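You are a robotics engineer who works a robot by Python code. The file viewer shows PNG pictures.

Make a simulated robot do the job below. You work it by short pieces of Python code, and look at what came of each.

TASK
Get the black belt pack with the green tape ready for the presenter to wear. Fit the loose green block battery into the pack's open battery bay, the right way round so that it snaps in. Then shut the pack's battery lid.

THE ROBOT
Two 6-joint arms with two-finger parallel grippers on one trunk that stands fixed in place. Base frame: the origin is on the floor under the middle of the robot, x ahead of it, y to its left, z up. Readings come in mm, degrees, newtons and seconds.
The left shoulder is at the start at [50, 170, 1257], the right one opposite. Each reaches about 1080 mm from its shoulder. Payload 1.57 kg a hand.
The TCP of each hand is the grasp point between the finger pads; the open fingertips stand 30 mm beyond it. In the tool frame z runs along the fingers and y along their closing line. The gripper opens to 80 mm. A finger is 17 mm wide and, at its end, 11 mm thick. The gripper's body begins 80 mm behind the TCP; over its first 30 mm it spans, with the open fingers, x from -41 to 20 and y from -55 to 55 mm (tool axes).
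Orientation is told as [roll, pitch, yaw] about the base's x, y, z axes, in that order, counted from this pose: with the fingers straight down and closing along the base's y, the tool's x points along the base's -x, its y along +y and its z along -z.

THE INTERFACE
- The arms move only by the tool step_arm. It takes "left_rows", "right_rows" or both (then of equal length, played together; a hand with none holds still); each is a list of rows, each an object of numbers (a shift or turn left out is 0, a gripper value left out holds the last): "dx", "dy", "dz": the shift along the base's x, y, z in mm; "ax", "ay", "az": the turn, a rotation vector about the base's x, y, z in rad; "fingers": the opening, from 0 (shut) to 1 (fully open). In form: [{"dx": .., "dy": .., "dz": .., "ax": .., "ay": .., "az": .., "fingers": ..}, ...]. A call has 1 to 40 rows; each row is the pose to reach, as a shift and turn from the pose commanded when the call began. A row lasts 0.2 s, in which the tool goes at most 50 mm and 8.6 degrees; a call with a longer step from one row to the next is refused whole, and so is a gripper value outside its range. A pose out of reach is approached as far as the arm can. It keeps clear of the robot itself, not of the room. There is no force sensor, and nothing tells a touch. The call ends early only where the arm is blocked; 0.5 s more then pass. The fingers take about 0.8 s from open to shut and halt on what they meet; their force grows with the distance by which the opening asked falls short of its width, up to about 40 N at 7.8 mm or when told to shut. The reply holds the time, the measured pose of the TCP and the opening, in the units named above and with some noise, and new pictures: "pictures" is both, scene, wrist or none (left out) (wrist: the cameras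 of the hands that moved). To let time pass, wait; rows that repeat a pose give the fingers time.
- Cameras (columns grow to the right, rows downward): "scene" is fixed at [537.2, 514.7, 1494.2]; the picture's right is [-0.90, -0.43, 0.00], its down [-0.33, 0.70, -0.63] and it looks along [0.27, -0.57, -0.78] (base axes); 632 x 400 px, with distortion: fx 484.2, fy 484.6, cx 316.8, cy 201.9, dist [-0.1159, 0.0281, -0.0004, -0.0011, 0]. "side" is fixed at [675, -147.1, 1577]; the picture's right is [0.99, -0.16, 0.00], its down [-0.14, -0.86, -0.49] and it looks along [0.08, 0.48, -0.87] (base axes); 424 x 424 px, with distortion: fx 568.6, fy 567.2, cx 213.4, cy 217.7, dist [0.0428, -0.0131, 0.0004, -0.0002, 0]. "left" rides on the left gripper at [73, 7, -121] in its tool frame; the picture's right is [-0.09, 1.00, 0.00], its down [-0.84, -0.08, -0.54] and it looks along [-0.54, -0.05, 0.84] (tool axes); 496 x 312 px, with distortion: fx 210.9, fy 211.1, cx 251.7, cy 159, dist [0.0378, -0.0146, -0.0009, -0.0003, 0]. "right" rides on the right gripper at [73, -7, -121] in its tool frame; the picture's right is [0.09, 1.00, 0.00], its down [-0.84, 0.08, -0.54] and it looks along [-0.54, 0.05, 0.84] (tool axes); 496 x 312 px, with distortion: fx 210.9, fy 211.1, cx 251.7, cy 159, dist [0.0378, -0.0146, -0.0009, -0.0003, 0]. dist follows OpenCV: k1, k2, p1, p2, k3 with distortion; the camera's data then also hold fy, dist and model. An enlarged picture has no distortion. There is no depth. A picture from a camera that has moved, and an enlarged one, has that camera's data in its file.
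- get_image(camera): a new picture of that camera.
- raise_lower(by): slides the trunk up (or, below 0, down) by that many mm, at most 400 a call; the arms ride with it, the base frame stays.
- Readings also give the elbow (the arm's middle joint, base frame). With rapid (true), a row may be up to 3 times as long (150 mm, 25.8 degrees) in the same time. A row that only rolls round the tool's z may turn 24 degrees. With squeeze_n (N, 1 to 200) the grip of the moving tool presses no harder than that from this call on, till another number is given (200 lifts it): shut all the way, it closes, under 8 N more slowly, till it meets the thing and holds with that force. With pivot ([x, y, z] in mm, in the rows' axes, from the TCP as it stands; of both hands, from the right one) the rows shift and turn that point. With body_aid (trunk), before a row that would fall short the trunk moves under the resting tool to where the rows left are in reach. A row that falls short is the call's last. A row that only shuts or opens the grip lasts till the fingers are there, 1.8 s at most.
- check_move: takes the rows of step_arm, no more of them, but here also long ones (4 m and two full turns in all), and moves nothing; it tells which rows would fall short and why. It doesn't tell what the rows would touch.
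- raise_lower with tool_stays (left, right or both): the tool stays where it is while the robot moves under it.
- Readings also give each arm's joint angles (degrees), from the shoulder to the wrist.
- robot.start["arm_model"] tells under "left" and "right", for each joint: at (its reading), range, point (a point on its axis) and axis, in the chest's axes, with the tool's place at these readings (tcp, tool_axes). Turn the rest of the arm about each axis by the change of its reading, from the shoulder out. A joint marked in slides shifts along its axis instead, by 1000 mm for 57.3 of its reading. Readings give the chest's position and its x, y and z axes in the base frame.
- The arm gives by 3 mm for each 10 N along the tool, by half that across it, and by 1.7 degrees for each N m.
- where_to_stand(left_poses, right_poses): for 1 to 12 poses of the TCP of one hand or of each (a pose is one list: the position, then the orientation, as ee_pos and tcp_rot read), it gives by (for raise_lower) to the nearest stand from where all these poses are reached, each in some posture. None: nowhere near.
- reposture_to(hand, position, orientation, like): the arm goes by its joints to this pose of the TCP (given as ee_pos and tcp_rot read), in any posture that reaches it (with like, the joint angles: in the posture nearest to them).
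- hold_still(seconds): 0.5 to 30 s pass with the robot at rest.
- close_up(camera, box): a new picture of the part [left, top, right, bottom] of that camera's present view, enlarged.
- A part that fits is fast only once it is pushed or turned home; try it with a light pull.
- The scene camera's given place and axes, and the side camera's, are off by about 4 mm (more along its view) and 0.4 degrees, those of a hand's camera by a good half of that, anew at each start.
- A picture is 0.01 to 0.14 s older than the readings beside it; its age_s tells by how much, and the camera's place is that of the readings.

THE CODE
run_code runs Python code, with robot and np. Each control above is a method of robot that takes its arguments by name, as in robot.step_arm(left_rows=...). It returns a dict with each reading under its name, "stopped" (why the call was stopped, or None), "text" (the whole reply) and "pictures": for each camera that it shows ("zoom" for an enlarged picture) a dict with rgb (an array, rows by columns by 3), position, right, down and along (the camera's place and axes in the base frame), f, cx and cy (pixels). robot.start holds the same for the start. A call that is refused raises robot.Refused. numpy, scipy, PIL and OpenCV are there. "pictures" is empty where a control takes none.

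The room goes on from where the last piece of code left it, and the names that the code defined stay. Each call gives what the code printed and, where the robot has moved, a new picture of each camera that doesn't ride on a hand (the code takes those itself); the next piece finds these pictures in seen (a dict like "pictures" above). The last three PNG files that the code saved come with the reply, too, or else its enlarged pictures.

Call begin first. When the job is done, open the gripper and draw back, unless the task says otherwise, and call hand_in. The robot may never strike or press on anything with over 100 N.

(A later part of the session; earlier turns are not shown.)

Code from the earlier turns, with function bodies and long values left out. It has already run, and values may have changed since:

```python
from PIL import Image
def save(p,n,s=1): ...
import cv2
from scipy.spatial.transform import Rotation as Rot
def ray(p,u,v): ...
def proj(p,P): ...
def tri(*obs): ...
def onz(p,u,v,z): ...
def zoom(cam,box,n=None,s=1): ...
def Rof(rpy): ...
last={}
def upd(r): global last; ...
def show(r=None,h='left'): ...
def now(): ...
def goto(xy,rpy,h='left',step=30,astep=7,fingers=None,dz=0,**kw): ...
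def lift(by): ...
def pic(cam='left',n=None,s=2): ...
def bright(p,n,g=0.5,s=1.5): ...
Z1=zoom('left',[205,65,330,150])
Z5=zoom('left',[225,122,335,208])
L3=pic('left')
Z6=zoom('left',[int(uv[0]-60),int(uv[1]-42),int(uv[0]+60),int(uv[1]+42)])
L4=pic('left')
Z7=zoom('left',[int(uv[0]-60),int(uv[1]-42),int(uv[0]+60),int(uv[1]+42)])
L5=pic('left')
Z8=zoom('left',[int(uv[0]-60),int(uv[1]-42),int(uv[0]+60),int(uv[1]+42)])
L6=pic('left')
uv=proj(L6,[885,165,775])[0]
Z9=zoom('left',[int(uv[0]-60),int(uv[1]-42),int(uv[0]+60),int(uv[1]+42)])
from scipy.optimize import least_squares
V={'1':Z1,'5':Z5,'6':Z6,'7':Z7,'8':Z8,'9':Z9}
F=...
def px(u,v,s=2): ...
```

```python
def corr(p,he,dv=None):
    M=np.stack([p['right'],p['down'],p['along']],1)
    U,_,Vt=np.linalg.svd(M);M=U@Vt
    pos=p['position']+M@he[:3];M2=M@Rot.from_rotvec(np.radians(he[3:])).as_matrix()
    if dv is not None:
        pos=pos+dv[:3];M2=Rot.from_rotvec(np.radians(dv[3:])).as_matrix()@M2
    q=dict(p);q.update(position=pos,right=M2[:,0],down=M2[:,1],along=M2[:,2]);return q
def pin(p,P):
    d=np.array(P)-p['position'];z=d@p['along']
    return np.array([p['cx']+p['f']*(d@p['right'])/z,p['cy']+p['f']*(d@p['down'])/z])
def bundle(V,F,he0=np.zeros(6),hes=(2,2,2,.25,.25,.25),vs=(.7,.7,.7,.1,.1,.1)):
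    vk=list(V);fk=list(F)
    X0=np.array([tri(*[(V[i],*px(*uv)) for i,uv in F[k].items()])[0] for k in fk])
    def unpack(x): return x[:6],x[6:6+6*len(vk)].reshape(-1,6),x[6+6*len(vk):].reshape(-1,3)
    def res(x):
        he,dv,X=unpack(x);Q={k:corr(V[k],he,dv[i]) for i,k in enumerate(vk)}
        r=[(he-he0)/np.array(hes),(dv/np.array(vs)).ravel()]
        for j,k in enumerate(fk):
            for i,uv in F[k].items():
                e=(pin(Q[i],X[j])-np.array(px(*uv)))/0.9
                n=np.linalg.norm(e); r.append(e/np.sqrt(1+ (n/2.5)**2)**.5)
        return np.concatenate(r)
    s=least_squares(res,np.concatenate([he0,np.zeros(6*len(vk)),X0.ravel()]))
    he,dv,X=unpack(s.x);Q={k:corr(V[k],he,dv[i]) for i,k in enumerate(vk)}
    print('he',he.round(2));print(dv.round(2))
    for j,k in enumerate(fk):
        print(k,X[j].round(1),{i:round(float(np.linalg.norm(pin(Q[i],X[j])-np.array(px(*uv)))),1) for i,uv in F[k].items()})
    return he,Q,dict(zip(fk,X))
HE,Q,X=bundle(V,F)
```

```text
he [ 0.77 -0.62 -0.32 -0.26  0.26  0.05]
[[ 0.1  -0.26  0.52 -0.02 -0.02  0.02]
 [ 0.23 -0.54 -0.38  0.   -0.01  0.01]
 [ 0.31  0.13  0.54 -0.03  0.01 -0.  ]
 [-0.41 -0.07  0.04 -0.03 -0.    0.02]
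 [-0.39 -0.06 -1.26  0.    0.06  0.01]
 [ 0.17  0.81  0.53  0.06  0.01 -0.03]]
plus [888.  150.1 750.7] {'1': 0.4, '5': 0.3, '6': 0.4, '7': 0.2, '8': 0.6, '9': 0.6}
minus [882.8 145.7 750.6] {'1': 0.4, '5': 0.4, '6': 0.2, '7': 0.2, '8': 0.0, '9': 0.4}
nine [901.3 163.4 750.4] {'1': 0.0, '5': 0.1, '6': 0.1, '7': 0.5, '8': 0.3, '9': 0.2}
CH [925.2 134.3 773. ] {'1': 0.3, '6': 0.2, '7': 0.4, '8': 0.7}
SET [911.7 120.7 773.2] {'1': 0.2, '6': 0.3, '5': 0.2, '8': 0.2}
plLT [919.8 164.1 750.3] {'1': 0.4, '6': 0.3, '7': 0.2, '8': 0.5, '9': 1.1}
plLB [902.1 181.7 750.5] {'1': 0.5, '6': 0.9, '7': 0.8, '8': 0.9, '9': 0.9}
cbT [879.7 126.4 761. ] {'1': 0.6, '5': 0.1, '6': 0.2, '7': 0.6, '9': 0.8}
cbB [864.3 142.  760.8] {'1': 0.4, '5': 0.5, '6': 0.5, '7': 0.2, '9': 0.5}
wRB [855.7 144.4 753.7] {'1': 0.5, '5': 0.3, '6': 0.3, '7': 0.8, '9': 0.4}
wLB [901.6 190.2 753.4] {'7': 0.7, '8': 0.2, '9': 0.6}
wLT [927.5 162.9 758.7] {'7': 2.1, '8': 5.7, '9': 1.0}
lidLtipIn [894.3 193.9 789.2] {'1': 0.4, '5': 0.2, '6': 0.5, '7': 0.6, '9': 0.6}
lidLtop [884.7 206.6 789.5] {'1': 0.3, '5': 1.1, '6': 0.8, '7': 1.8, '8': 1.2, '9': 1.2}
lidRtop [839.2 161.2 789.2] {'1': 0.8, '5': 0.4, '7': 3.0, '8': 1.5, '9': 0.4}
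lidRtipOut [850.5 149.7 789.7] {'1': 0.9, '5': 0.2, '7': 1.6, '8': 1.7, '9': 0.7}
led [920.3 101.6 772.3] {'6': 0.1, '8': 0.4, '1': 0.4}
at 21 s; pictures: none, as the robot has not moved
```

```python
def zat(P,w=60,h=38,n=None,g=0.6,cam='left'):
    L=pic(cam);uv=proj(L,P)[0]
    H,W=L['rgb'].shape[:2]
    x0=int(np.clip(uv[0]-w,0,W-2*w));y0=int(np.clip(uv[1]-h,0,H-2*h))
    Z=zoom(cam,[x0,y0,x0+2*w,y0+2*h])
    if n: bright(Z,n,g,2)
    return Z
Pb=[778,210,750]
goto([775,205],[0,0,45])
lift(-30)
B1=zat(Pb,48,30,'a.png')
goto([778,210],[0,0,-45])
B2=zat(Pb,48,30,'b.png')
goto([778,210],[0,0,-135])
B3=zat(Pb,48,30,'c.png')
```

```text
t 23.7 left [774.5, 201.9, 870.4] [0.0, 0.4, 45.1] gap 80.4 j [2.7, 0.0, 9.2, 9.3, 0.3, -90.2, 42.4] chest [2.3, 0.5, 1089.8] stopped None
t 24.7 left [774.3, 203.1, 839.8] [0.0, 0.4, 45.1] gap 80.4 j [2.6, 0.0, 9.2, 9.3, 0.3, -90.2, 42.6] chest [1.3, 0.1, 1061.6] stopped None
t 28.0 left [776.1, 209.8, 840.0] [0.0, -0.3, -45.1] gap 80.4 j [3.2, 0.0, 9.3, 9.4, 0.2, -89.7, -48.2] chest [1.3, 0.1, 1061.6] stopped None
t 31.2 left [779.7, 207.8, 839.1] [-0.1, 0.0, -135.0] gap 80.4 j [3.0, 0.0, 9.4, 9.5, -0.1, -90.0, -138.0] chest [1.4, 0.1, 1061.6] stopped None
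at 31 s; pictures: scene, side, a.png, b.png, c.png
```

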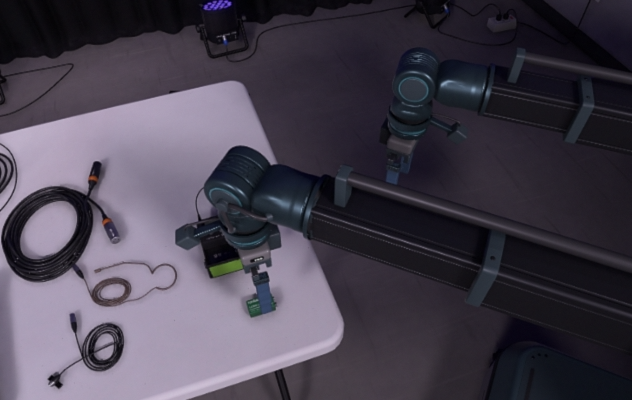

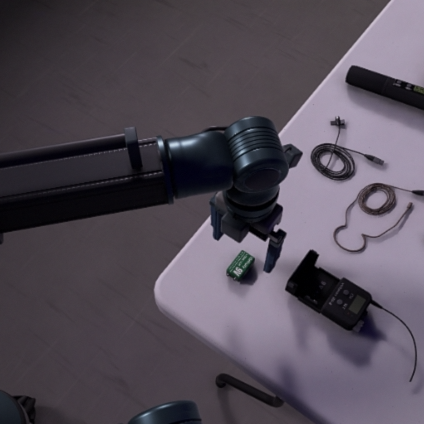

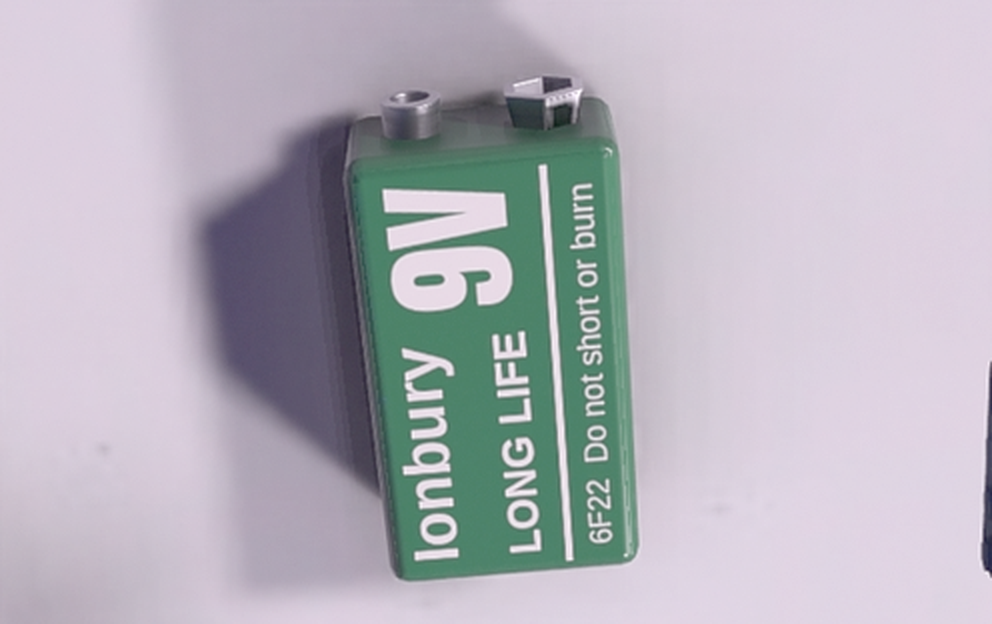

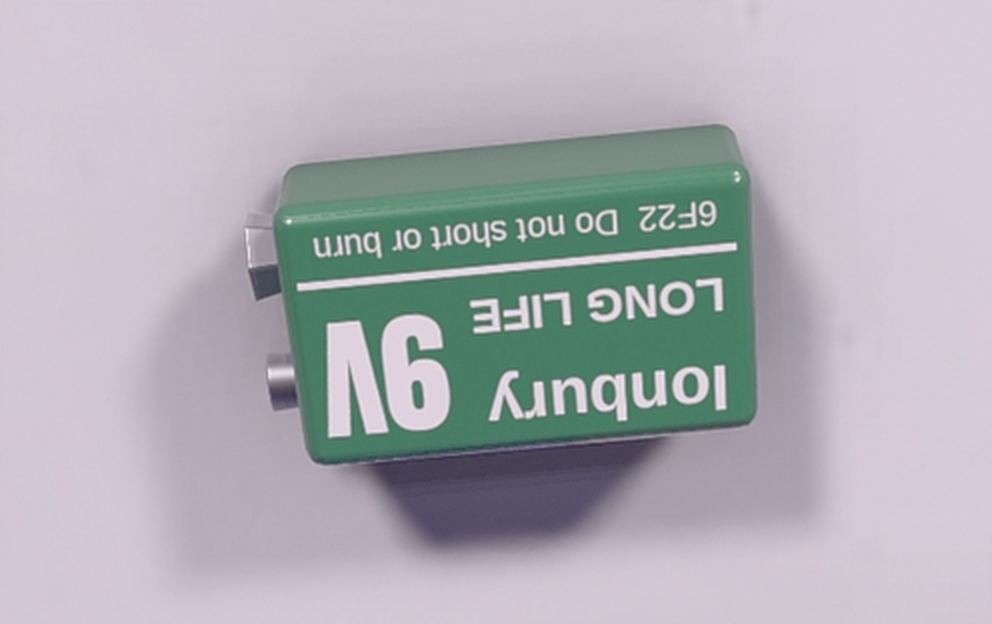

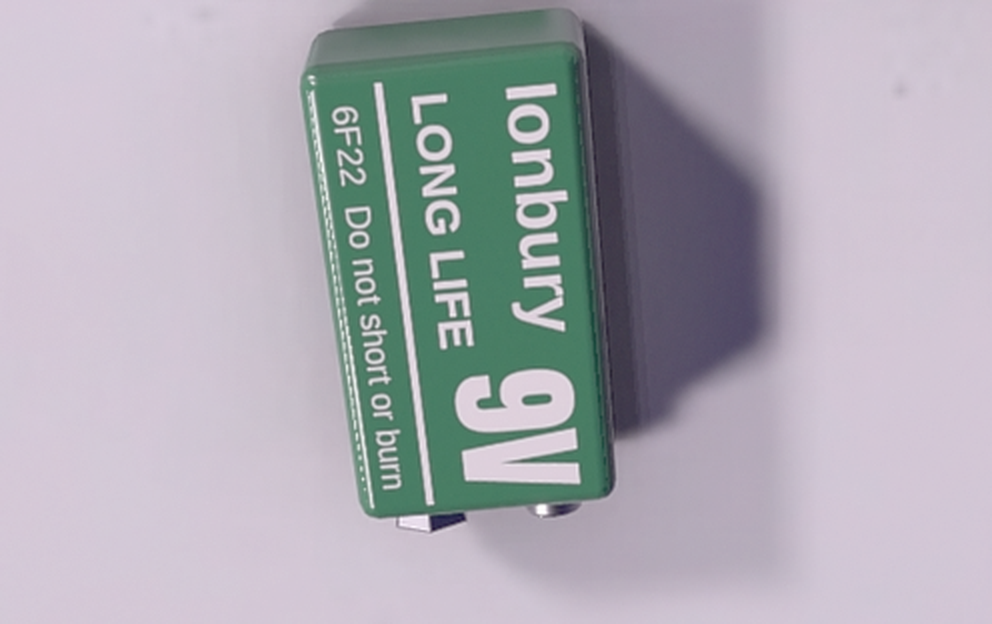

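```python
VB={'a':B1,'b':B2,'c':B3}
FB={'lineT':{'a':(542,165),'b':(297,287),'c':(430,504)},
'lineB':{'a':(569,560),'b':(736,246),'c':(378,83)},
'Itop':{'a':(416,557),'b':(721,409),'c':(556,90)},
'Vtop':{'a':(382,190),'b':(328,437),'c':(579,484)},
'speck':{'a':(103,449),'c':(901,90)},
'speck2':{'a':(718,511),'b':(753,10),'c':(208,12)},
}
V2={**V,**VB};F2={**F,**FB};F2.pop('wLT')
HE,Q,X=bundle(V2,F2)
zt=np.mean([X[k][2] for k in['lineT','lineB','Itop','Vtop']])
d=X['lineT']-X['lineB'];print('dir',np.degrees(np.arctan2(d[1],d[0])),np.linalg.norm(d))
eu=d.copy();eu[2]=0;eu/=np.linalg.norm(eu);ev=np.array([-eu[1],eu[0],0])
def loc(P): P=np.array(P)-X['lineB'];return np.array([P@eu,P@ev,P[2]]).round(1)
for nm,k,uv,dz in [('termend','b',(290,340),-1.5),('baseend','b',(754,300),-1.5),('far','b',(520,446),-1.),('far','a',(366,370),-1.),('near','a',(630,370),-1.5),('nearc','c',(331,300),-1.5),('farc','c',(598,280),-1),('round tip','b',(268,383),-8.5),('hex tip','b',(247,262),-5)]:
    print(nm,loc(onz(Q[k],*px(*uv),zt+dz)))
print('round',loc(tri((Q['a'],*px(411,99)),(Q['b'],*px(268,383)))[0]))
print('hex',loc(tri((Q['a'],*px(544,88)),(Q['b'],*px(249,257)))[0]))
```

```text
he [ 0.78 -0.48 -0.22 -0.22  0.27  0.05]
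[[ 0.09 -0.26  0.55 -0.02 -0.02  0.02]
 [ 0.24 -0.52 -0.35  0.   -0.01  0.01]
 [ 0.31  0.13  0.56 -0.03  0.01 -0.  ]
 [-0.44 -0.09  0.12 -0.04 -0.01  0.03]
 [-0.35 -0.12 -1.24 -0.    0.06 -0.02]
 [ 0.15  0.87  0.37  0.06  0.01 -0.03]
 [-0.12  0.01 -0.24 -0.02  0.02  0.  ]
 [ 0.12 -0.03  0.19  0.   -0.03 -0.03]
 [-0.    0.02  0.05  0.01  0.01  0.03]]
plus [888.  150.1 750.6] {'1': 0.3, '5': 0.3, '6': 0.4, '7': 0.3, '8': 0.7, '9': 0.6}
minus [882.8 145.7 750.5] {'1': 0.4, '5': 0.4, '6': 0.1, '7': 0.3, '8': 0.1, '9': 0.3}
nine [901.3 163.3 750.3] {'1': 0.0, '5': 0.1, '6': 0.1, '7': 0.4, '8': 0.4, '9': 0.3}
CH [925.3 134.3 772.9] {'1': 0.3, '6': 0.3, '7': 0.3, '8': 0.8}
SET [911.7 120.6 773.1] {'1': 0.2, '6': 0.3, '5': 0.2, '8': 0.3}
plLT [919.8 164.  750.2] {'1': 0.4, '6': 0.3, '7': 0.1, '8': 0.4, '9': 1.3}
plLB [902.2 181.7 750.3] {'1': 0.5, '6': 0.9, '7': 0.8, '8': 0.7, '9': 0.8}
cbT [879.8 126.4 761. ] {'1': 0.6, '5': 0.1, '6': 0.3, '7': 0.6, '9': 0.7}
cbB [864.3 142.  760.8] {'1': 0.4, '5': 0.5, '6': 0.5, '7': 0.2, '9': 0.6}
wRB [855.7 144.4 753.6] {'1': 0.5, '5': 0.3, '6': 0.3, '7': 0.8, '9': 0.4}
wLB [901.6 190.2 753.2] {'7': 0.5, '8': 0.1, '9': 0.5}
lidLtipIn [894.3 193.8 789.1] {'1': 0.4, '5': 0.2, '6': 0.5, '7': 0.8, '9': 0.8}
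lidLtop [884.7 206.5 789.4] {'1': 0.2, '5': 1.1, '6': 0.9, '7': 1.9, '8': 1.0, '9': 1.2}
lidRtop [839.2 161.1 789.1] {'1': 0.8, '5': 0.5, '7': 3.0, '8': 1.4, '9': 0.4}
lidRtipOut [850.5 149.7 789.7] {'1': 0.8, '5': 0.2, '7': 1.5, '8': 1.7, '9': 0.7}
led [920.3 101.5 772.2] {'6': 0.1, '8': 0.5, '1': 0.5}
lineT [761.3 202.7 756.5] {'a': 0.2, 'b': 0.3, 'c': 0.3}
lineB [790.8 232.3 756.5] {'a': 0.2, 'b': 0.1, 'c': 0.2}
Itop [800.7 219.6 756.8] {'a': 0.4, 'b': 0.1, 'c': 0.4}
Vtop [772.7 192.6 756.8] {'a': 0.3, 'b': 0.3, 'c': 0.3}
speck [819.4 190.3 739.5] {'a': 0.0, 'c': 0.0}
speck2 [781.4 247.2 739.3] {'a': 0.6, 'b': 0.8, 'c': 0.4}
dir -134.92631643366667 41.76382344690678
termend [43.3  5.7 -1.3]
baseend [-1.7  5.9 -1.3]
far [22.  18.4 -0.8]
far [22.5 18.8 -0.8]
near [20.  -7.4 -1.3]
nearc [20.2 -7.2 -1.3]
farc [20.4 18.6 -0.8]
round tip [47.1 12.4 -8.3]
hex tip [46.8 -1.2 -4.8]
round [47.  12.  -7.5]
hex [46.8 -0.8 -7.6]
at 31 s; pictures: none, as the robot has not moved
```

```python
from PIL import ImageDraw
BC=X['lineB']+eu*20.8+ev*5.65;print(BC)
c1=tri(*[(Q[i],*px(*uv)) for i,uv in {'1':(430,450),'5':(480,409),'6':(565,482),'7':(320,393),'8':(402,128),'9':(669,142)}.items()]);print(c1)
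O=(X['plLT']+X['plLB'])/2;pu=np.array([-1,-1,0])/2**.5;pv=np.array([1,-1,0])/2**.5
def pk(P): P=np.array(P);return np.array([(P-O)@pu,(P-O)@pv,P[2]]).round(1)
print('contact',pk(c1[0]))
for k in F:
    if k in X: print(k,pk(X[k]))
goto(BC[:2],[0,0,-45],fingers=0.72)
lift(-35)
def toolpts(pts,r=None):
    r=r or last
    return np.array(r['left_ee_pos'])+np.array(pts)@Rof(r['left_tcp_rot']).T
def over(Z,P,n,g=0.6,he=None,col='red',lines=()):
    q=corr(Z,HE if he is None else he)
    im=(255*(Z['rgb'].astype(float)/255)**g).clip(0,255).astype(np.uint8)
    im=Image.fromarray(im);im=im.resize((im.width*2,im.height*2),Image.LANCZOS);d=ImageDraw.Draw(im)
    U=[(pin(q,p)+.5)*2-.5 for p in P]
    for u,v in U: d.ellipse([u-2,v-2,u+2,v+2],fill=col)
    for i,j in lines: d.line([*U[i],*U[j]],fill='yellow')
    im.save(n);return np.round(U)
r=upd(robot.close_up(camera='left',box=[170,60,340,166])) if False else None
Zf=zoom('left',[175,65,335,165]);g=last['left_finger_gap']/2
print(over(Zf,toolpts([[sx*8.5,sy*g,30] for sx in(1,-1) for sy in (1,-1)]),'a.png'))
```

```text
[780.0821192  213.54763013 756.47135724]
(array([877.3, 134.6, 761.3]), [0.2, 0.3, 0.2, 0.3, 0.2, 0.4])
contact [ 50.9   3.2 761.3]
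plus [ 3.240e+01 -1.000e-01  7.506e+02]
minus [ 3.910e+01 -7.000e-01  7.505e+02]
nine [ 1.360e+01 -1.000e-01  7.503e+02]
CH [ 17.2  37.4 772.9]
SET [ 36.4  37.4 773.1]
plLT [ -0.   12.5 750.2]
plLB [  0.  -12.5 750.3]
cbT [ 55.   10.8 761. ]
cbB [ 54.9 -11.2 760.8]
wRB [ 59.2 -19.  753.6]
wLB [ -5.6 -18.9 753.2]
lidLtipIn [ -3.  -26.7 789.1]
lidLtop [ -5.2 -42.4 789.4]
lidRtop [ 59.1 -42.5 789.1]
lidRtipOut [ 59.2 -26.3 789.7]
led [ 43.9  57.1 772.2]
t 34.2 left [780.4, 215.6, 839.3] [-0.3, 0.3, -45.1] gap 58.2 j [3.5, 0.0, 9.4, 9.5, 0.0, -90.3, -48.6] chest [1.4, 0.1, 1061.6] stopped None
t 35.2 left [780.0, 215.7, 804.6] [-0.3, 0.2, -45.3] gap 58.2 j [3.5, 0.0, 9.4, 9.5, 0.0, -90.2, -48.8] chest [1.8, 1.2, 1026.6] stopped None
[[697. 327.]
 [226. 368.]
 [697. 451.]
 [251. 488.]]
at 35 s; pictures: scene, side, a.png
```

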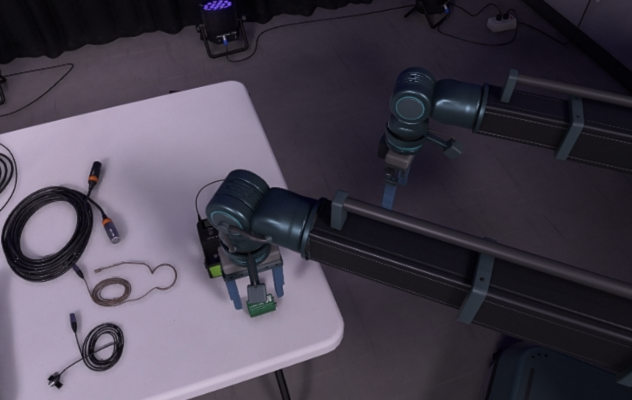

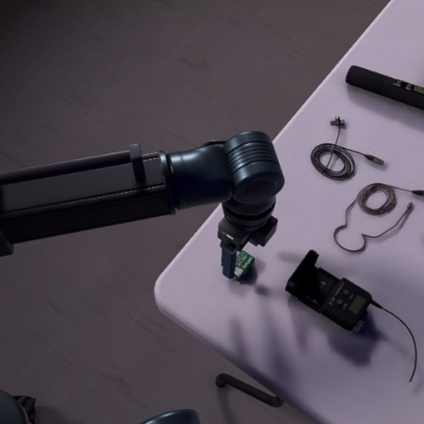

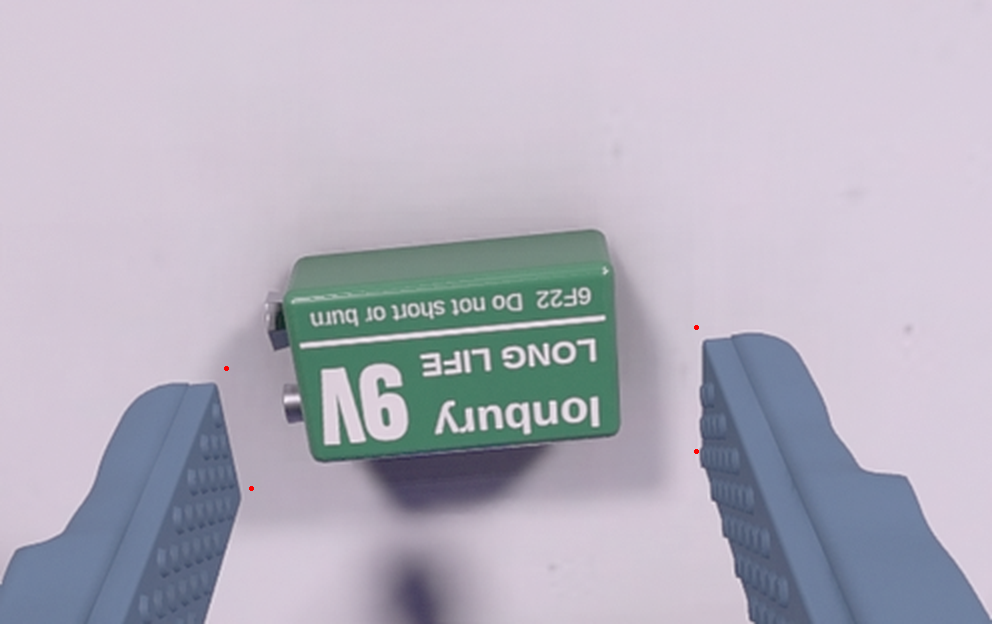

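```python
def gray(Z,g=0.6): return ((Z['rgb'].astype(np.float32).mean(2)/255)**g).astype(np.float32)
class Tm:
    def __init__(s,q,org,ex,ey,rng,res=5.):
        s.org=np.array(org,float);s.R=np.stack([ex,ey,np.cross(ex,ey)],1);s.rng=rng;s.res=res
        a=np.arange(rng[0],rng[1],1/res);b=np.arange(rng[2],rng[3],1/res)
        s.A,s.B=np.meshgrid(a,b);s.pts=np.stack([s.A,s.B,0*s.A],-1)
        s.T=s.samp(q,gray(q),s.org,s.R)
    def samp(s,q,G,org,R,pts=None):
        P=org+(s.pts if pts is None else pts)@R.T-q['position'];z=P@q['along']
        u=q['cx']+q['f']*(P@q['right'])/z;v=q['cy']+q['f']*(P@q['down'])/z
        from scipy.ndimage import map_coordinates
        return map_coordinates(G,[v,u],order=1,mode='nearest')
    def fit(s,q,org=None,R=None,search=8,free=(0,1,2,5),mask=None):
        from scipy.ndimage import gaussian_filter as gf
        org=s.org.copy() if org is None else np.array(org,float);R=s.R if R is None else R
        G=gray(q)
        if search:
            m=int(search*s.res)
            a=s.rng[0]+np.arange(-m,s.A.shape[1]+m)/s.res;b=s.rng[2]+np.arange(-m,s.A.shape[0]+m)/s.res
            A_,B_=np.meshgrid(a,b);big=s.samp(q,G,org,R,np.stack([A_,B_,0*A_],-1))
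            c=cv2.matchTemplate(gf(big,2).astype(np.float32),gf(s.T,2).astype(np.float32),cv2.TM_CCOEFF_NORMED)
            j,i=np.unravel_index(c.argmax(),c.shape);org=org+R@np.array([(i-m)/s.res,(j-m)/s.res,0])
        x=np.zeros(len(free))
        def pose(x):
            y=np.zeros(6);y[list(free)]=x
            return org+y[:3],Rot.from_rotvec(np.radians(y[3:])).as_matrix()@R
        M=np.ones(s.T.shape,bool) if mask is None else mask(s.A,s.B)
        for sg in (4,2,1):
            def nz(I):
                I=(gf(I,sg)-gf(I,sg*3+6))[M];return (I-I.mean())/I.std()
            T=nz(s.T)
            o=least_squares(lambda x:nz(s.samp(q,G,*pose(x)))-T,x,diff_step=None,x_scale=1,jac=lambda x:np.stack([(nz(s.samp(q,G,*pose(x+0.05*e)))-nz(s.samp(q,G,*pose(x-0.05*e))))/0.1 for e in np.eye(len(x))],1),max_nfev=15)
            x=o.x
        ncc=1-np.mean(o.fun**2)/2
        return (*pose(x),round(float(ncc),3))
BC[2]=756.6
TB=Tm(Q['b'],BC,eu,ev,(-21.3,21.3,-11,11))
PT=O+pu*26.8+pv*33;PT[2]=772.2
TP=Tm(Q['6'],PT,pu,pv,(-24,24,-9,17))
PF=O+pu*26.8;PF[2]=750.4
TF=Tm(Q['9'],PF,pu,pv,(-19,17,-6,6))
def yawof(R): return np.degrees(np.arctan2(R[1,0],R[0,0]))
def intool(P,r=None):
    r=r or last
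    return (np.array(P)-r['left_ee_pos'])@Rof(r['left_tcp_rot'])
def camtool(Z):
    # tool pose implied by the picture's own camera data
    Mt=np.array([[-0.09,1.0,0],[-0.84,-0.08,-0.54],[-0.54,-0.05,0.84]]).T
    return None
for k in 'abc':
    o,R,n=TB.fit(Q[k]);print(k,o.round(2),yawof(R).round(2),n)
o,R,n=TB.fit(corr(Zf,HE));print(o.round(2),yawof(R).round(2),n,intool(o).round(2))
for k in '168':
    o,R,n=TP.fit(Q[k]);print(k,o.round(2),yawof(R).round(2),n)
print(Zf['position'],intool(Zf['position']))
```

```text
a [779.96 213.43 756.82] -134.98 0.998
b [780.08 213.55 756.6 ] -134.93 1.0
c [780.18 213.68 757.08] -134.96 0.999
[779.97 213.09 757.17] -134.98 0.996 [-2.   -1.61 47.44]
1 [915.49 130.58 772.37] -135.06 0.994
6 [915.38 130.57 772.2 ] -135.0 1.0
8 [915.3  130.3  772.14] -134.78 0.949
[734.6 270.9 926.2] [  71.59428008    5.92161305 -121.38349788]
at 35 s; pictures: none, as the robot has not moved
```

```python
for i in range(6):
    r=robot.get_image(camera='left');p=r['pictures']['left']
    r2=now()
    print(p['position'],r.get('left_ee_pos'),r2['left_ee_pos'],r2['left_tcp_rot'],r2['left_finger_gap'],r2['chest position'],intool(p['position']).round(1))
Mc=np.stack([p['right'],p['down'],p['along']],1);print((Rof(last['left_tcp_rot']).T@Mc).round(4))
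print(r['text'])
```

```text
[734.6 270.9 926.2] None [780.1, 215.7, 804.6] [-0.3, 0.2, -45.3] 58.2 [1.9, 1.2, 1026.7] [  71.7    5.9 -121.4]
[734.7 271.  926.2] None [780.1, 215.7, 804.6] [-0.3, 0.2, -45.3] 58.2 [1.9, 1.2, 1026.6] [  71.7    6.  -121.4]
[734.7 270.9 926.2] None [780.1, 215.7, 804.6] [-0.3, 0.2, -45.3] 58.2 [1.9, 1.2, 1026.6] [  71.6    5.9 -121.4]
[734.7 270.9 926.2] None [780.1, 215.7, 804.6] [-0.3, 0.2, -45.3] 58.2 [1.9, 1.2, 1026.6] [  71.6    5.9 -121.4]
[734.7 270.9 926.2] None [780.1, 215.7, 804.6] [-0.3, 0.2, -45.3] 58.2 [1.9, 1.2, 1026.6] [  71.6    5.9 -121.4]
[734.7 270.9 926.2] None [780.1, 215.7, 804.6] [-0.3, 0.2, -45.3] 58.2 [1.9, 1.2, 1026.6] [  71.6    5.9 -121.4]
[[-0.0912 -0.8366 -0.5401]
 [ 0.9957 -0.0776 -0.0479]
 [-0.0018 -0.5422  0.8403]]
taken
at 38 s; pictures: scene, side
```

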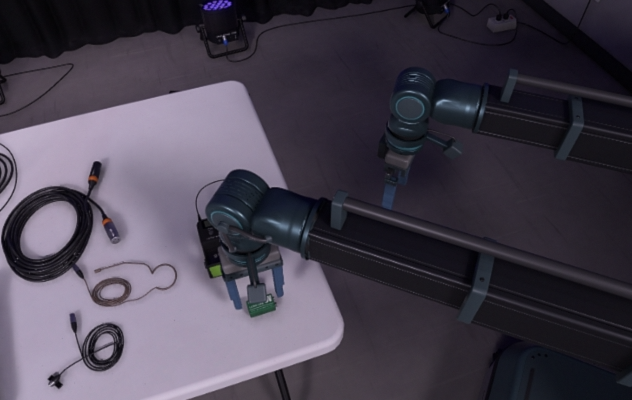

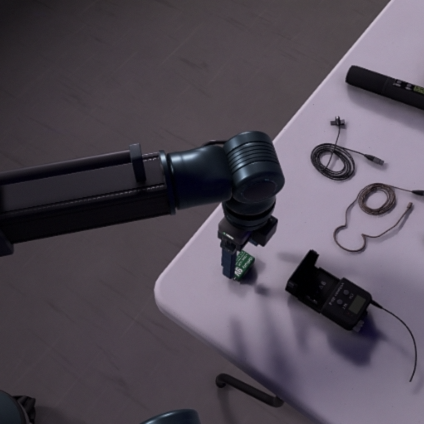

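```python
a_=np.radians(5.21);t_=np.radians(32.78)
_r=np.array([-np.sin(a_),np.cos(a_),0]);_al=np.array([-np.sin(t_)*np.cos(a_),-np.sin(t_)*np.sin(a_),np.cos(t_)]);_d=np.cross(_al,_r)
MM=np.stack([_r,_d,_al],1);CM=np.array([73.,6.7,-121.])
def toolof(Z):
    M=np.stack([Z['right'],Z['down'],Z['along']],1);U,_,Vt=np.linalg.svd(M);M=U@Vt
    R=M@MM.T;return Z['position']-R@CM,R
def intool(P,Z):
    p,R=toolof(Z);return (np.array(P)-p)@R
def toolpts(pts,Z):
    p,R=toolof(Z);return p+np.array(pts)@R.T
def rel(dx=0,dy=0,dz=0,az=0,fingers=None,n=1,hold=0,**kw):
    rows=[]
    for i in list(range(1,n+1))+[n]*hold:
        row=dict(dx=float(dx*i/n),dy=float(dy*i/n),dz=float(dz*i/n),az=float(np.radians(az)*i/n))
        if fingers is not None: row['fingers']=float(fingers)
        rows.append(row)
    r=upd(robot.step_arm(left_rows=rows,**kw));show(r);return r
o,R,n=TB.fit(corr(Zf,HE));print(intool(o,Zf).round(2))
FZ=[]
for f,nm in((1,'a.png'),(0.5,'b.png'),(0.0,'c.png')):
    rel(fingers=f,hold=5)
    g=last['left_finger_gap']/2
    Z=zoom('left',[172,75,332,175]);FZ.append((Z,g))
    print(over(Z,toolpts([[sx*8.5,sy*g,30] for sx in(1,-1) for sy in (1,-1)],Z),nm))
rel(fingers=0.72,hold=4)
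```

```text
[-0.39 -1.1  47.9 ]
t 40.3 left [780.5, 215.4, 804.6] [-0.1, 0.3, -44.9] gap 80.1 j [3.5, 0.0, 9.4, 9.5, -0.1, -90.1, -48.4] chest [1.9, 1.2, 1026.6] stopped None
[[802. 272.]
 [156. 327.]
 [797. 396.]
 [185. 445.]]
t 42.4 left [780.3, 215.2, 804.6] [-0.1, 0.3, -44.9] gap 40.0 j [3.5, 0.0, 9.4, 9.5, -0.1, -90.1, -48.4] chest [1.9, 1.2, 1026.6] stopped None
[[637. 286.]
 [315. 314.]
 [641. 408.]
 [336. 433.]]
t 44.7 left [779.4, 214.7, 804.0] [-0.2, 0.3, -44.9] gap 0.0 j [3.5, 0.0, 9.4, 9.5, -0.1, -90.2, -48.4] chest [1.9, 1.2, 1026.6] stopped None
[[475. 300.]
 [475. 300.]
 [488. 421.]
 [488. 421.]]
t 46.6 left [779.5, 215.0, 804.0] [0.0, 0.3, -44.9] gap 58.1 j [3.5, 0.0, 9.4, 9.5, -0.2, -90.1, -48.4] chest [1.9, 1.2, 1026.6] stopped None
at 47 s; pictures: scene, side, a.png, b.png, c.png
```

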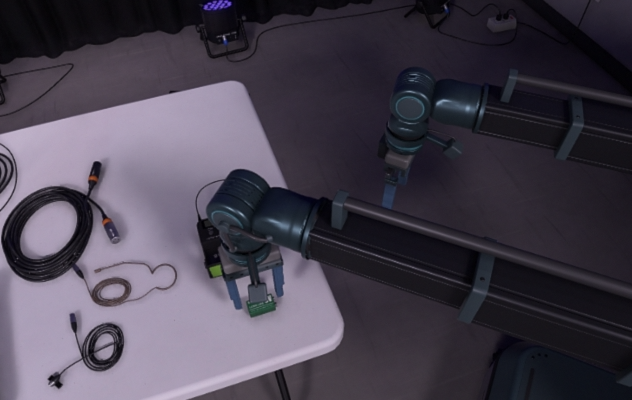

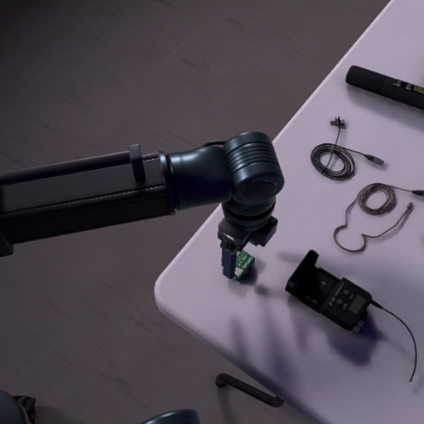

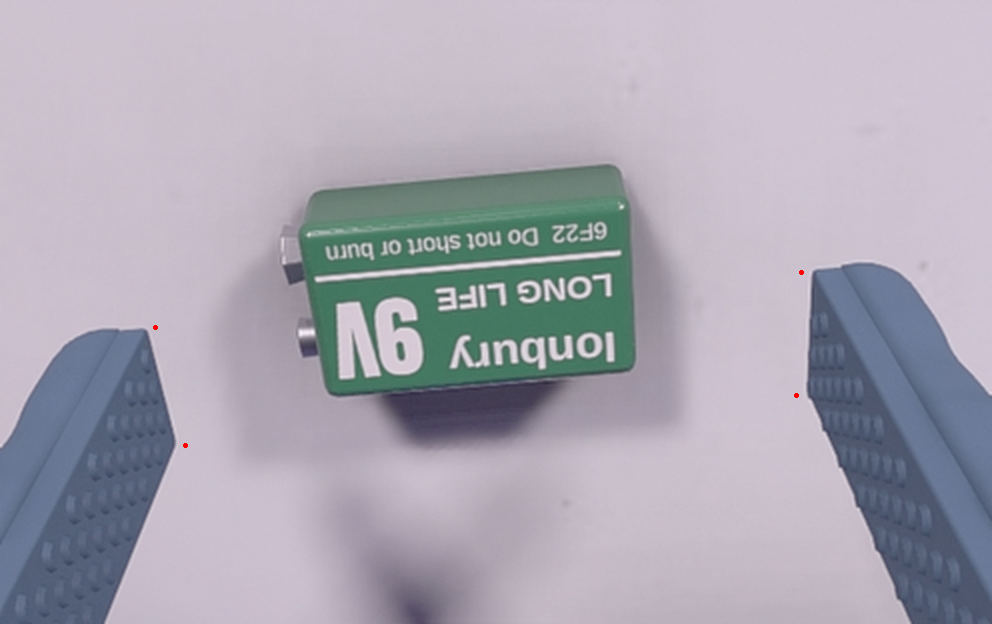

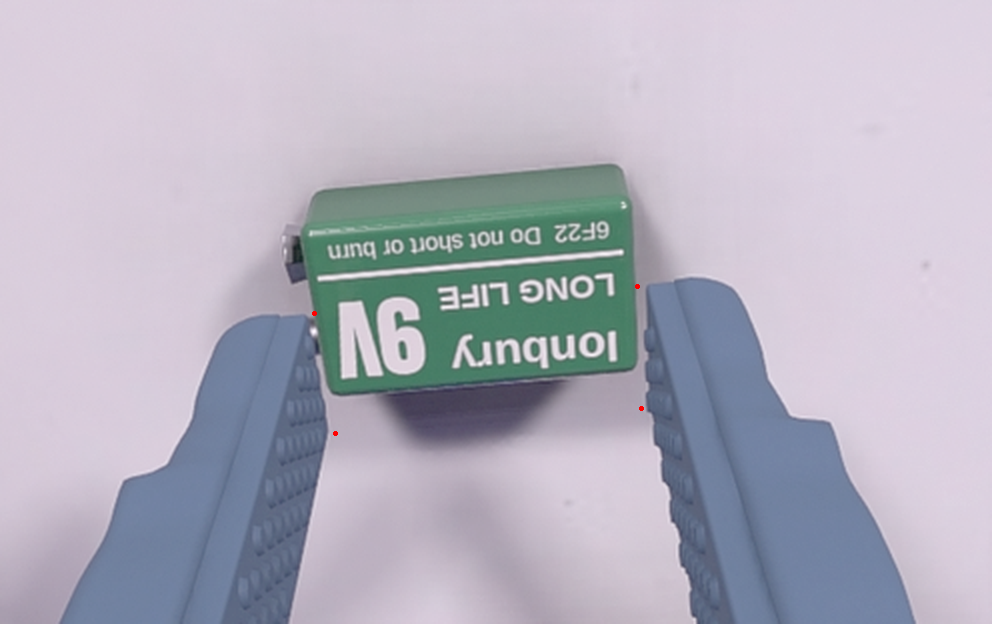

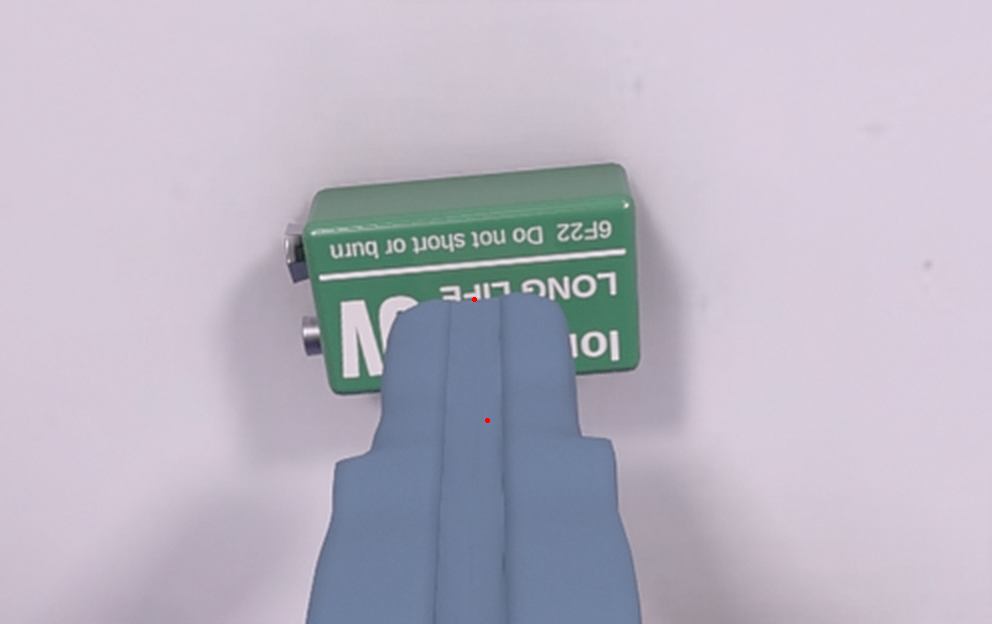

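```python
def bat(n=None,free=(0,1,2,5),guess=None,box=[200,85,304,150]):
    Z=zoom('left',box)
    if n: bright(Z,n,0.6,2)
    if guess is None: o,R,c=TB.fit(corr(Z,HE),free=free,search=5)
    else:
        p,Rt=toolof(Z);o,R,c=TB.fit(corr(Z,HE),p+Rt@guess[0],Rt@guess[1],free=free,search=4)
    p,Rt=toolof(Z);ot=(o-p)@Rt;Rr=Rt.T@R
    print('bat world',o.round(2),'yaw',yawof(R).round(2),'ncc',c,'| in tool',ot.round(2),'axis u',Rr[:,0].round(3),'n',Rr[:,2].round(3),'| tool',p.round(1))
    return Z,o,R,ot,Rr
lift(-14)
Z,o,R,ot,Rr=bat('a.png',box=[190,75,320,157])
```

```text
t 47.3 left [780.4, 215.4, 790.5] [0.0, 0.3, -44.9] gap 58.1 j [3.5, 0.0, 9.4, 9.5, -0.1, -90.1, -48.4] chest [1.4, 0.6, 1012.4] stopped None
bat world [780.06 213.44 757.7 ] yaw -135.0 ncc 0.998 | in tool [ 0.42 -1.78 33.24] axis u [-0. -1.  0.] n [ 0.004 -0.    -1.   ] | tool [781.7 214.3 790.9]
at 47 s; pictures: scene, side, a.png
```

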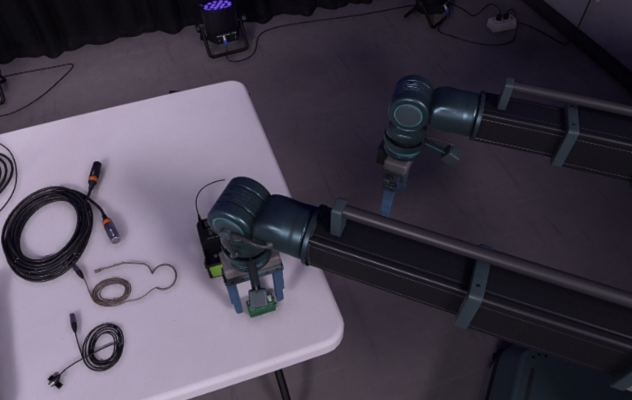

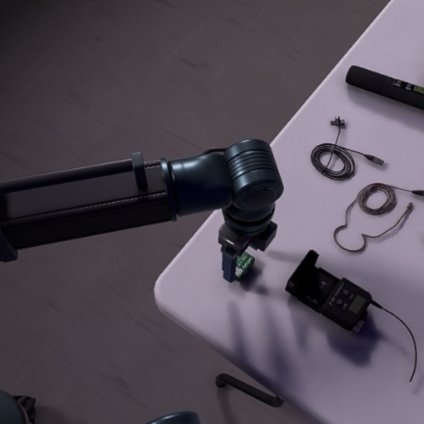

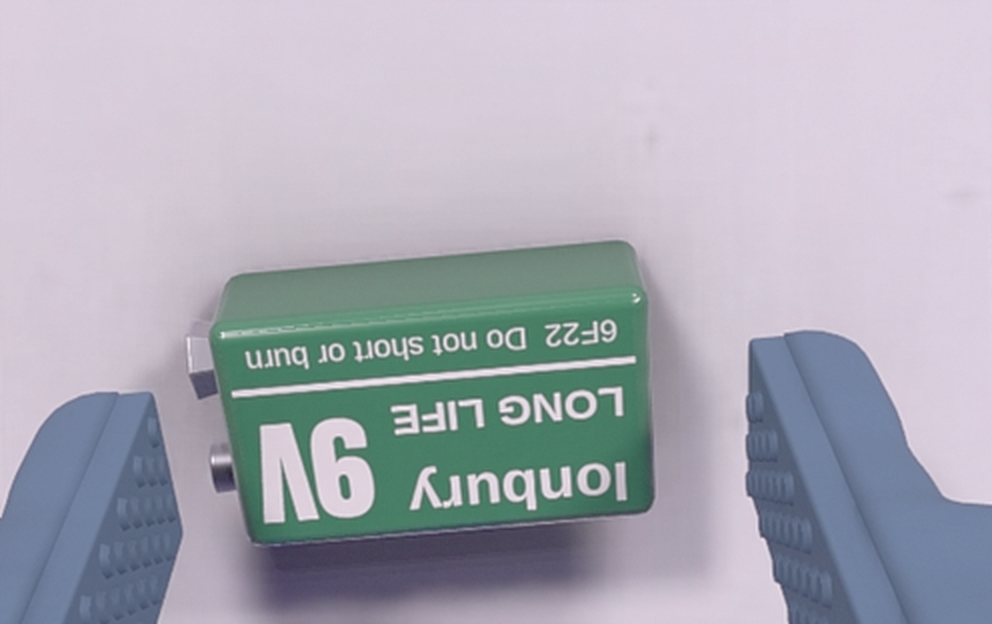

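```python
def tmove(tx=0,ty=0,**kw):
    R=Rof(last['left_tcp_rot']);d=R@np.array([tx,ty,0]);return rel(dx=d[0],dy=d[1],**kw)
tmove(0.3,-1.6,hold=1)
lift(-6.8)
Z,o,R,ot,Rr=bat('a.png',box=[190,85,320,167])
```

```text
t 48.0 left [779.6, 213.9, 790.8] [0.0, 0.3, -44.9] gap 58.1 j [3.4, 0.0, 9.4, 9.5, -0.2, -90.1, -48.3] chest [2.2, -0.1, 1012.2] stopped None
t 48.6 left [779.1, 214.4, 784.3] [0.0, 0.3, -44.9] gap 58.1 j [3.4, 0.0, 9.4, 9.5, -0.2, -90.1, -48.3] chest [2.7, 0.1, 1004.9] stopped None
bat world [779.29 213.93 757.45] yaw -134.9 ncc 0.998 | in tool [ 0.2   0.48 26.38] axis u [-0. -1.  0.] n [ 0.002 -0.    -1.   ] | tool [779.1 213.4 783.8]
at 49 s; pictures: scene, side, a.png
```

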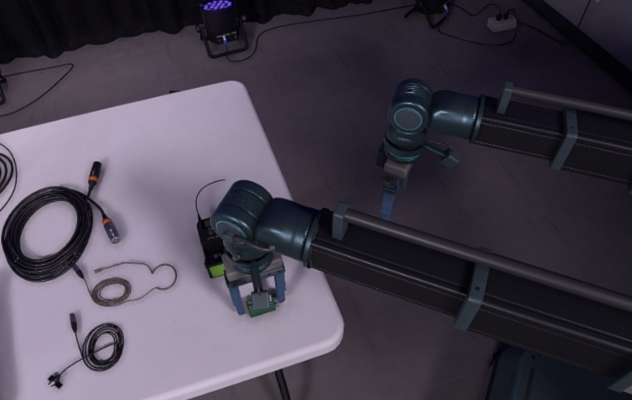

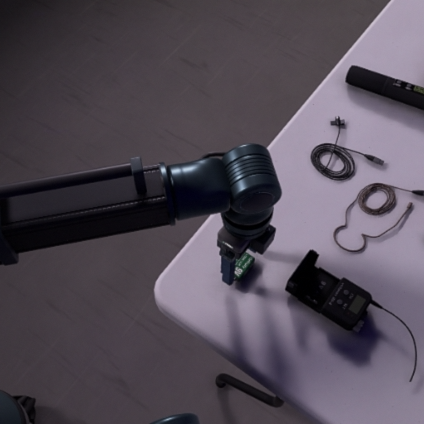

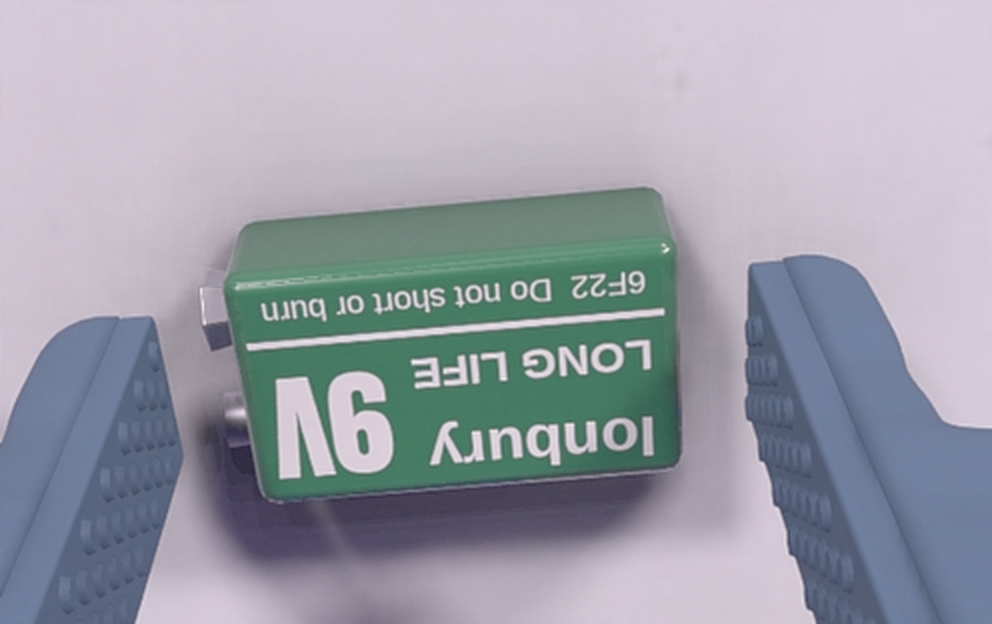

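```python
rel(fingers=0.0,hold=6,squeeze_n=15)
now();show()
Z,o,R,ot,Rr=bat('a.png',box=[190,85,320,167],free=(0,1,2,3,4,5))
```

```text
t 51.7 left [779.5, 212.6, 784.1] [0.2, 0.3, -44.9] gap 47.8 j [3.3, 0.0, 9.4, 9.5, -0.3, -90.0, -48.2] chest [2.6, 0.1, 1005.2] stopped None
t 52.2 left [778.8, 214.3, 783.8] [0.1, 0.3, -44.9] gap 47.8 j [3.4, 0.0, 9.4, 9.5, -0.3, -90.0, -48.2] chest [2.6, 0.1, 1005.2] stopped None
bat world [780.33 213.95 758.37] yaw -134.95 ncc 0.997 | in tool [ 0.41  1.87 26.82] axis u [-0.001 -1.     0.003] n [ 0.005 -0.003 -1.   ] | tool [779.3 212.2 785.2]
at 52 s; pictures: scene, side, a.png
```

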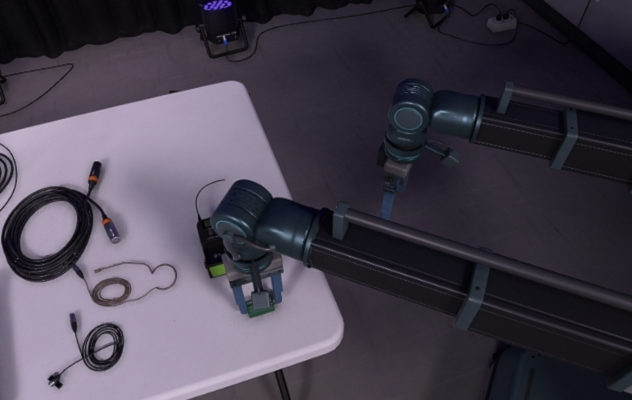

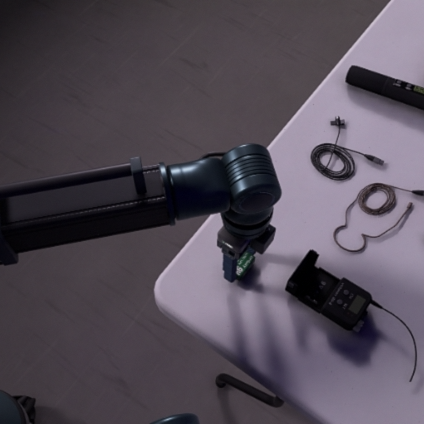

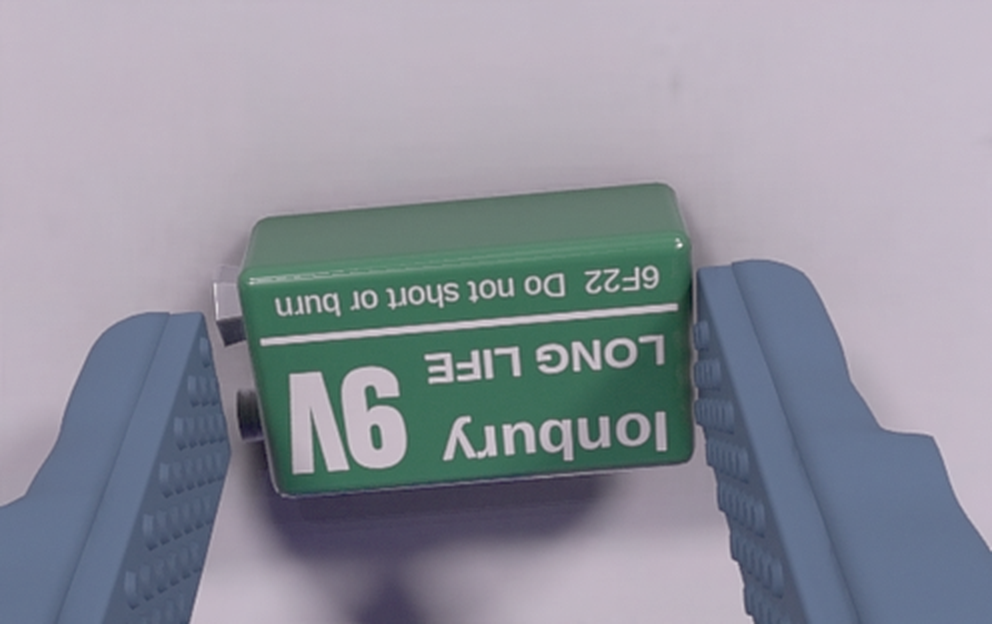

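```python
rel(fingers=0.70,hold=4)
lift(1.8)
rel(fingers=0.0,hold=6,squeeze_n=8)
now();show()
Z,o,R,ot,Rr=bat('a.png',box=[190,85,320,167],free=(0,1,2,3,4,5))
```

```text
t 53.9 left [778.7, 214.0, 783.7] [0.1, 0.3, -44.9] gap 55.8 j [3.3, 0.0, 9.4, 9.5, -0.3, -90.1, -48.2] chest [2.7, 0.1, 1005.2] stopped None
t 54.5 left [779.7, 213.4, 785.7] [0.1, 0.3, -44.9] gap 55.8 j [3.3, 0.0, 9.4, 9.5, -0.3, -90.1, -48.2] chest [1.3, -0.1, 1006.8] stopped None
t 57.4 left [779.5, 213.2, 785.5] [-0.2, 0.3, -44.9] gap 48.0 j [3.3, 0.0, 9.4, 9.5, -0.3, -90.3, -48.2] chest [1.4, -0.1, 1006.7] stopped None
t 57.9 left [779.5, 213.2, 785.5] [-0.2, 0.3, -44.9] gap 48.0 j [3.3, 0.0, 9.4, 9.5, -0.3, -90.3, -48.2] chest [1.4, -0.1, 1006.7] stopped None
bat world [780.36 214.67 757.19] yaw -134.77 ncc 0.997 | in tool [ 0.35  1.87 29.05] axis u [-0.002 -1.     0.002] n [ 0.008 -0.002 -1.   ] | tool [779.5 213.  786.2]
at 58 s; pictures: scene, side, a.png
```

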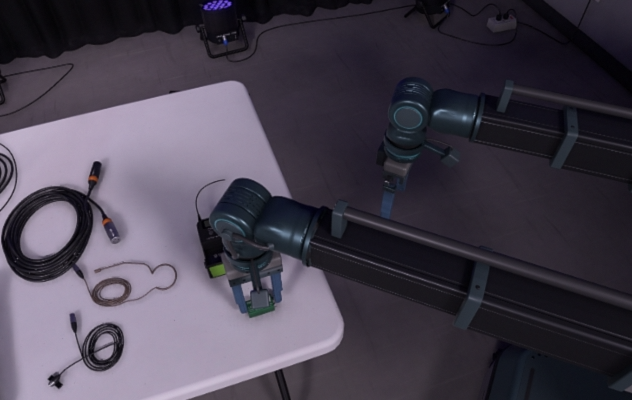

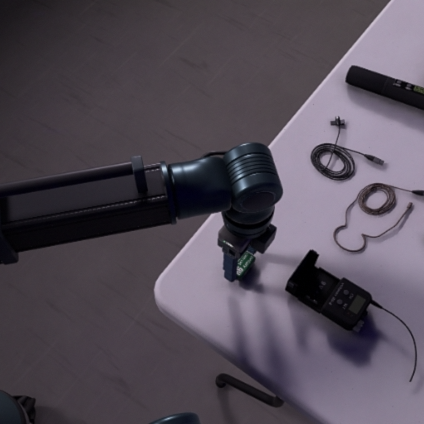

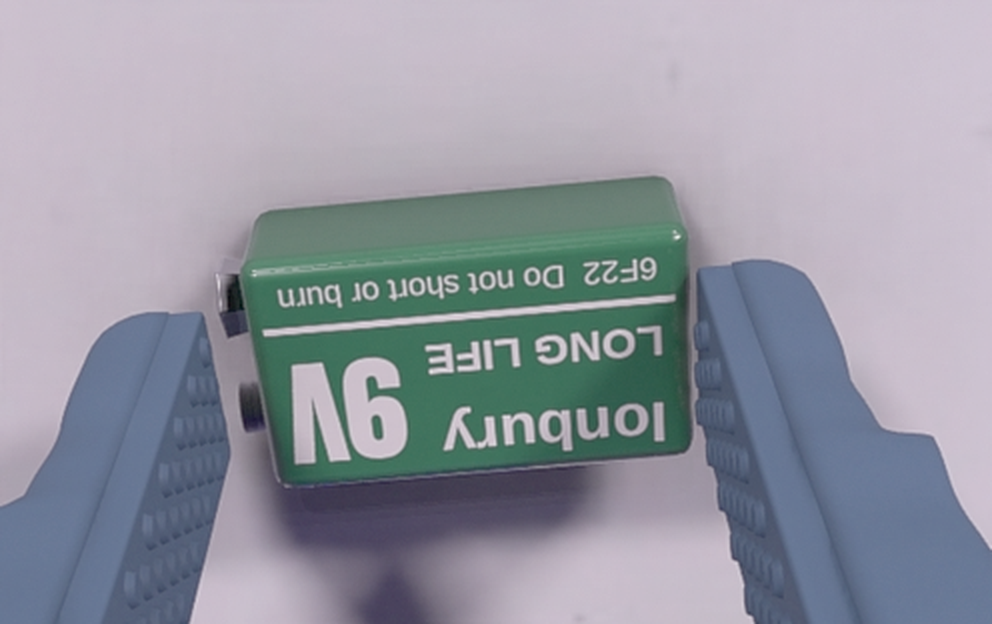

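```python
rel(fingers=0.70,hold=4)
lift(-4.0)
Z,o,R,ot,Rr=bat(box=[190,85,320,167])
rel(fingers=0.0,hold=6,squeeze_n=25)
Z,o,R,ot,Rr=bat('a.png',box=[190,85,320,167],free=(0,1,2,3,4,5))
lift(12)
Z,o,R,ot,Rr=bat('b.png',box=[190,85,320,167],free=(0,1,2,3,4,5),guess=(ot,Rr))
```

```text
t 59.7 left [779.3, 213.2, 785.5] [-0.4, 0.0, -44.9] gap 55.9 j [3.5, 0.0, 9.4, 9.5, 0.2, -90.2, -48.4] chest [1.4, -0.1, 1006.7] stopped None
t 60.4 left [778.3, 214.5, 781.6] [-0.4, 0.0, -44.9] gap 55.9 j [3.5, 0.0, 9.4, 9.5, 0.2, -90.2, -48.4] chest [0.1, 0.2, 1003.3] stopped None
bat world [780.97 215.45 757.64] yaw -134.9 ncc 0.998 | in tool [1.000e-02 1.320e+00 2.516e+01] axis u [-0.002 -1.     0.006] n [-0.001 -0.006 -1.   ] | tool [780.1 214.6 782.8]
t 62.8 left [778.6, 214.1, 781.5] [0.1, -0.2, -44.9] gap 47.5 j [3.5, 0.0, 9.4, 9.5, 0.1, -89.9, -48.3] chest [0.2, 0.2, 1003.3] stopped None
bat world [781.58 214.55 757.64] yaw -134.88 ncc 0.997 | in tool [ 0.11  1.88 25.14] axis u [-0.001 -1.     0.001] n [-0.003 -0.001 -1.   ] | tool [780.3 213.2 782.8]
t 63.7 left [779.8, 214.3, 793.7] [0.1, -0.2, -44.9] gap 47.5 j [3.4, 0.0, 9.4, 9.5, 0.0, -89.8, -48.3] chest [1.5, 0.6, 1015.2] stopped None
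bat world [781.   212.75 769.24] yaw -134.79 ncc 0.997 | in tool [ 0.11  1.88 25.14] axis u [-0.001 -1.     0.001] n [-0.003 -0.001 -1.   ] | tool [779.7 211.4 794.4]
at 64 s; pictures: scene, side, a.png, b.png
```

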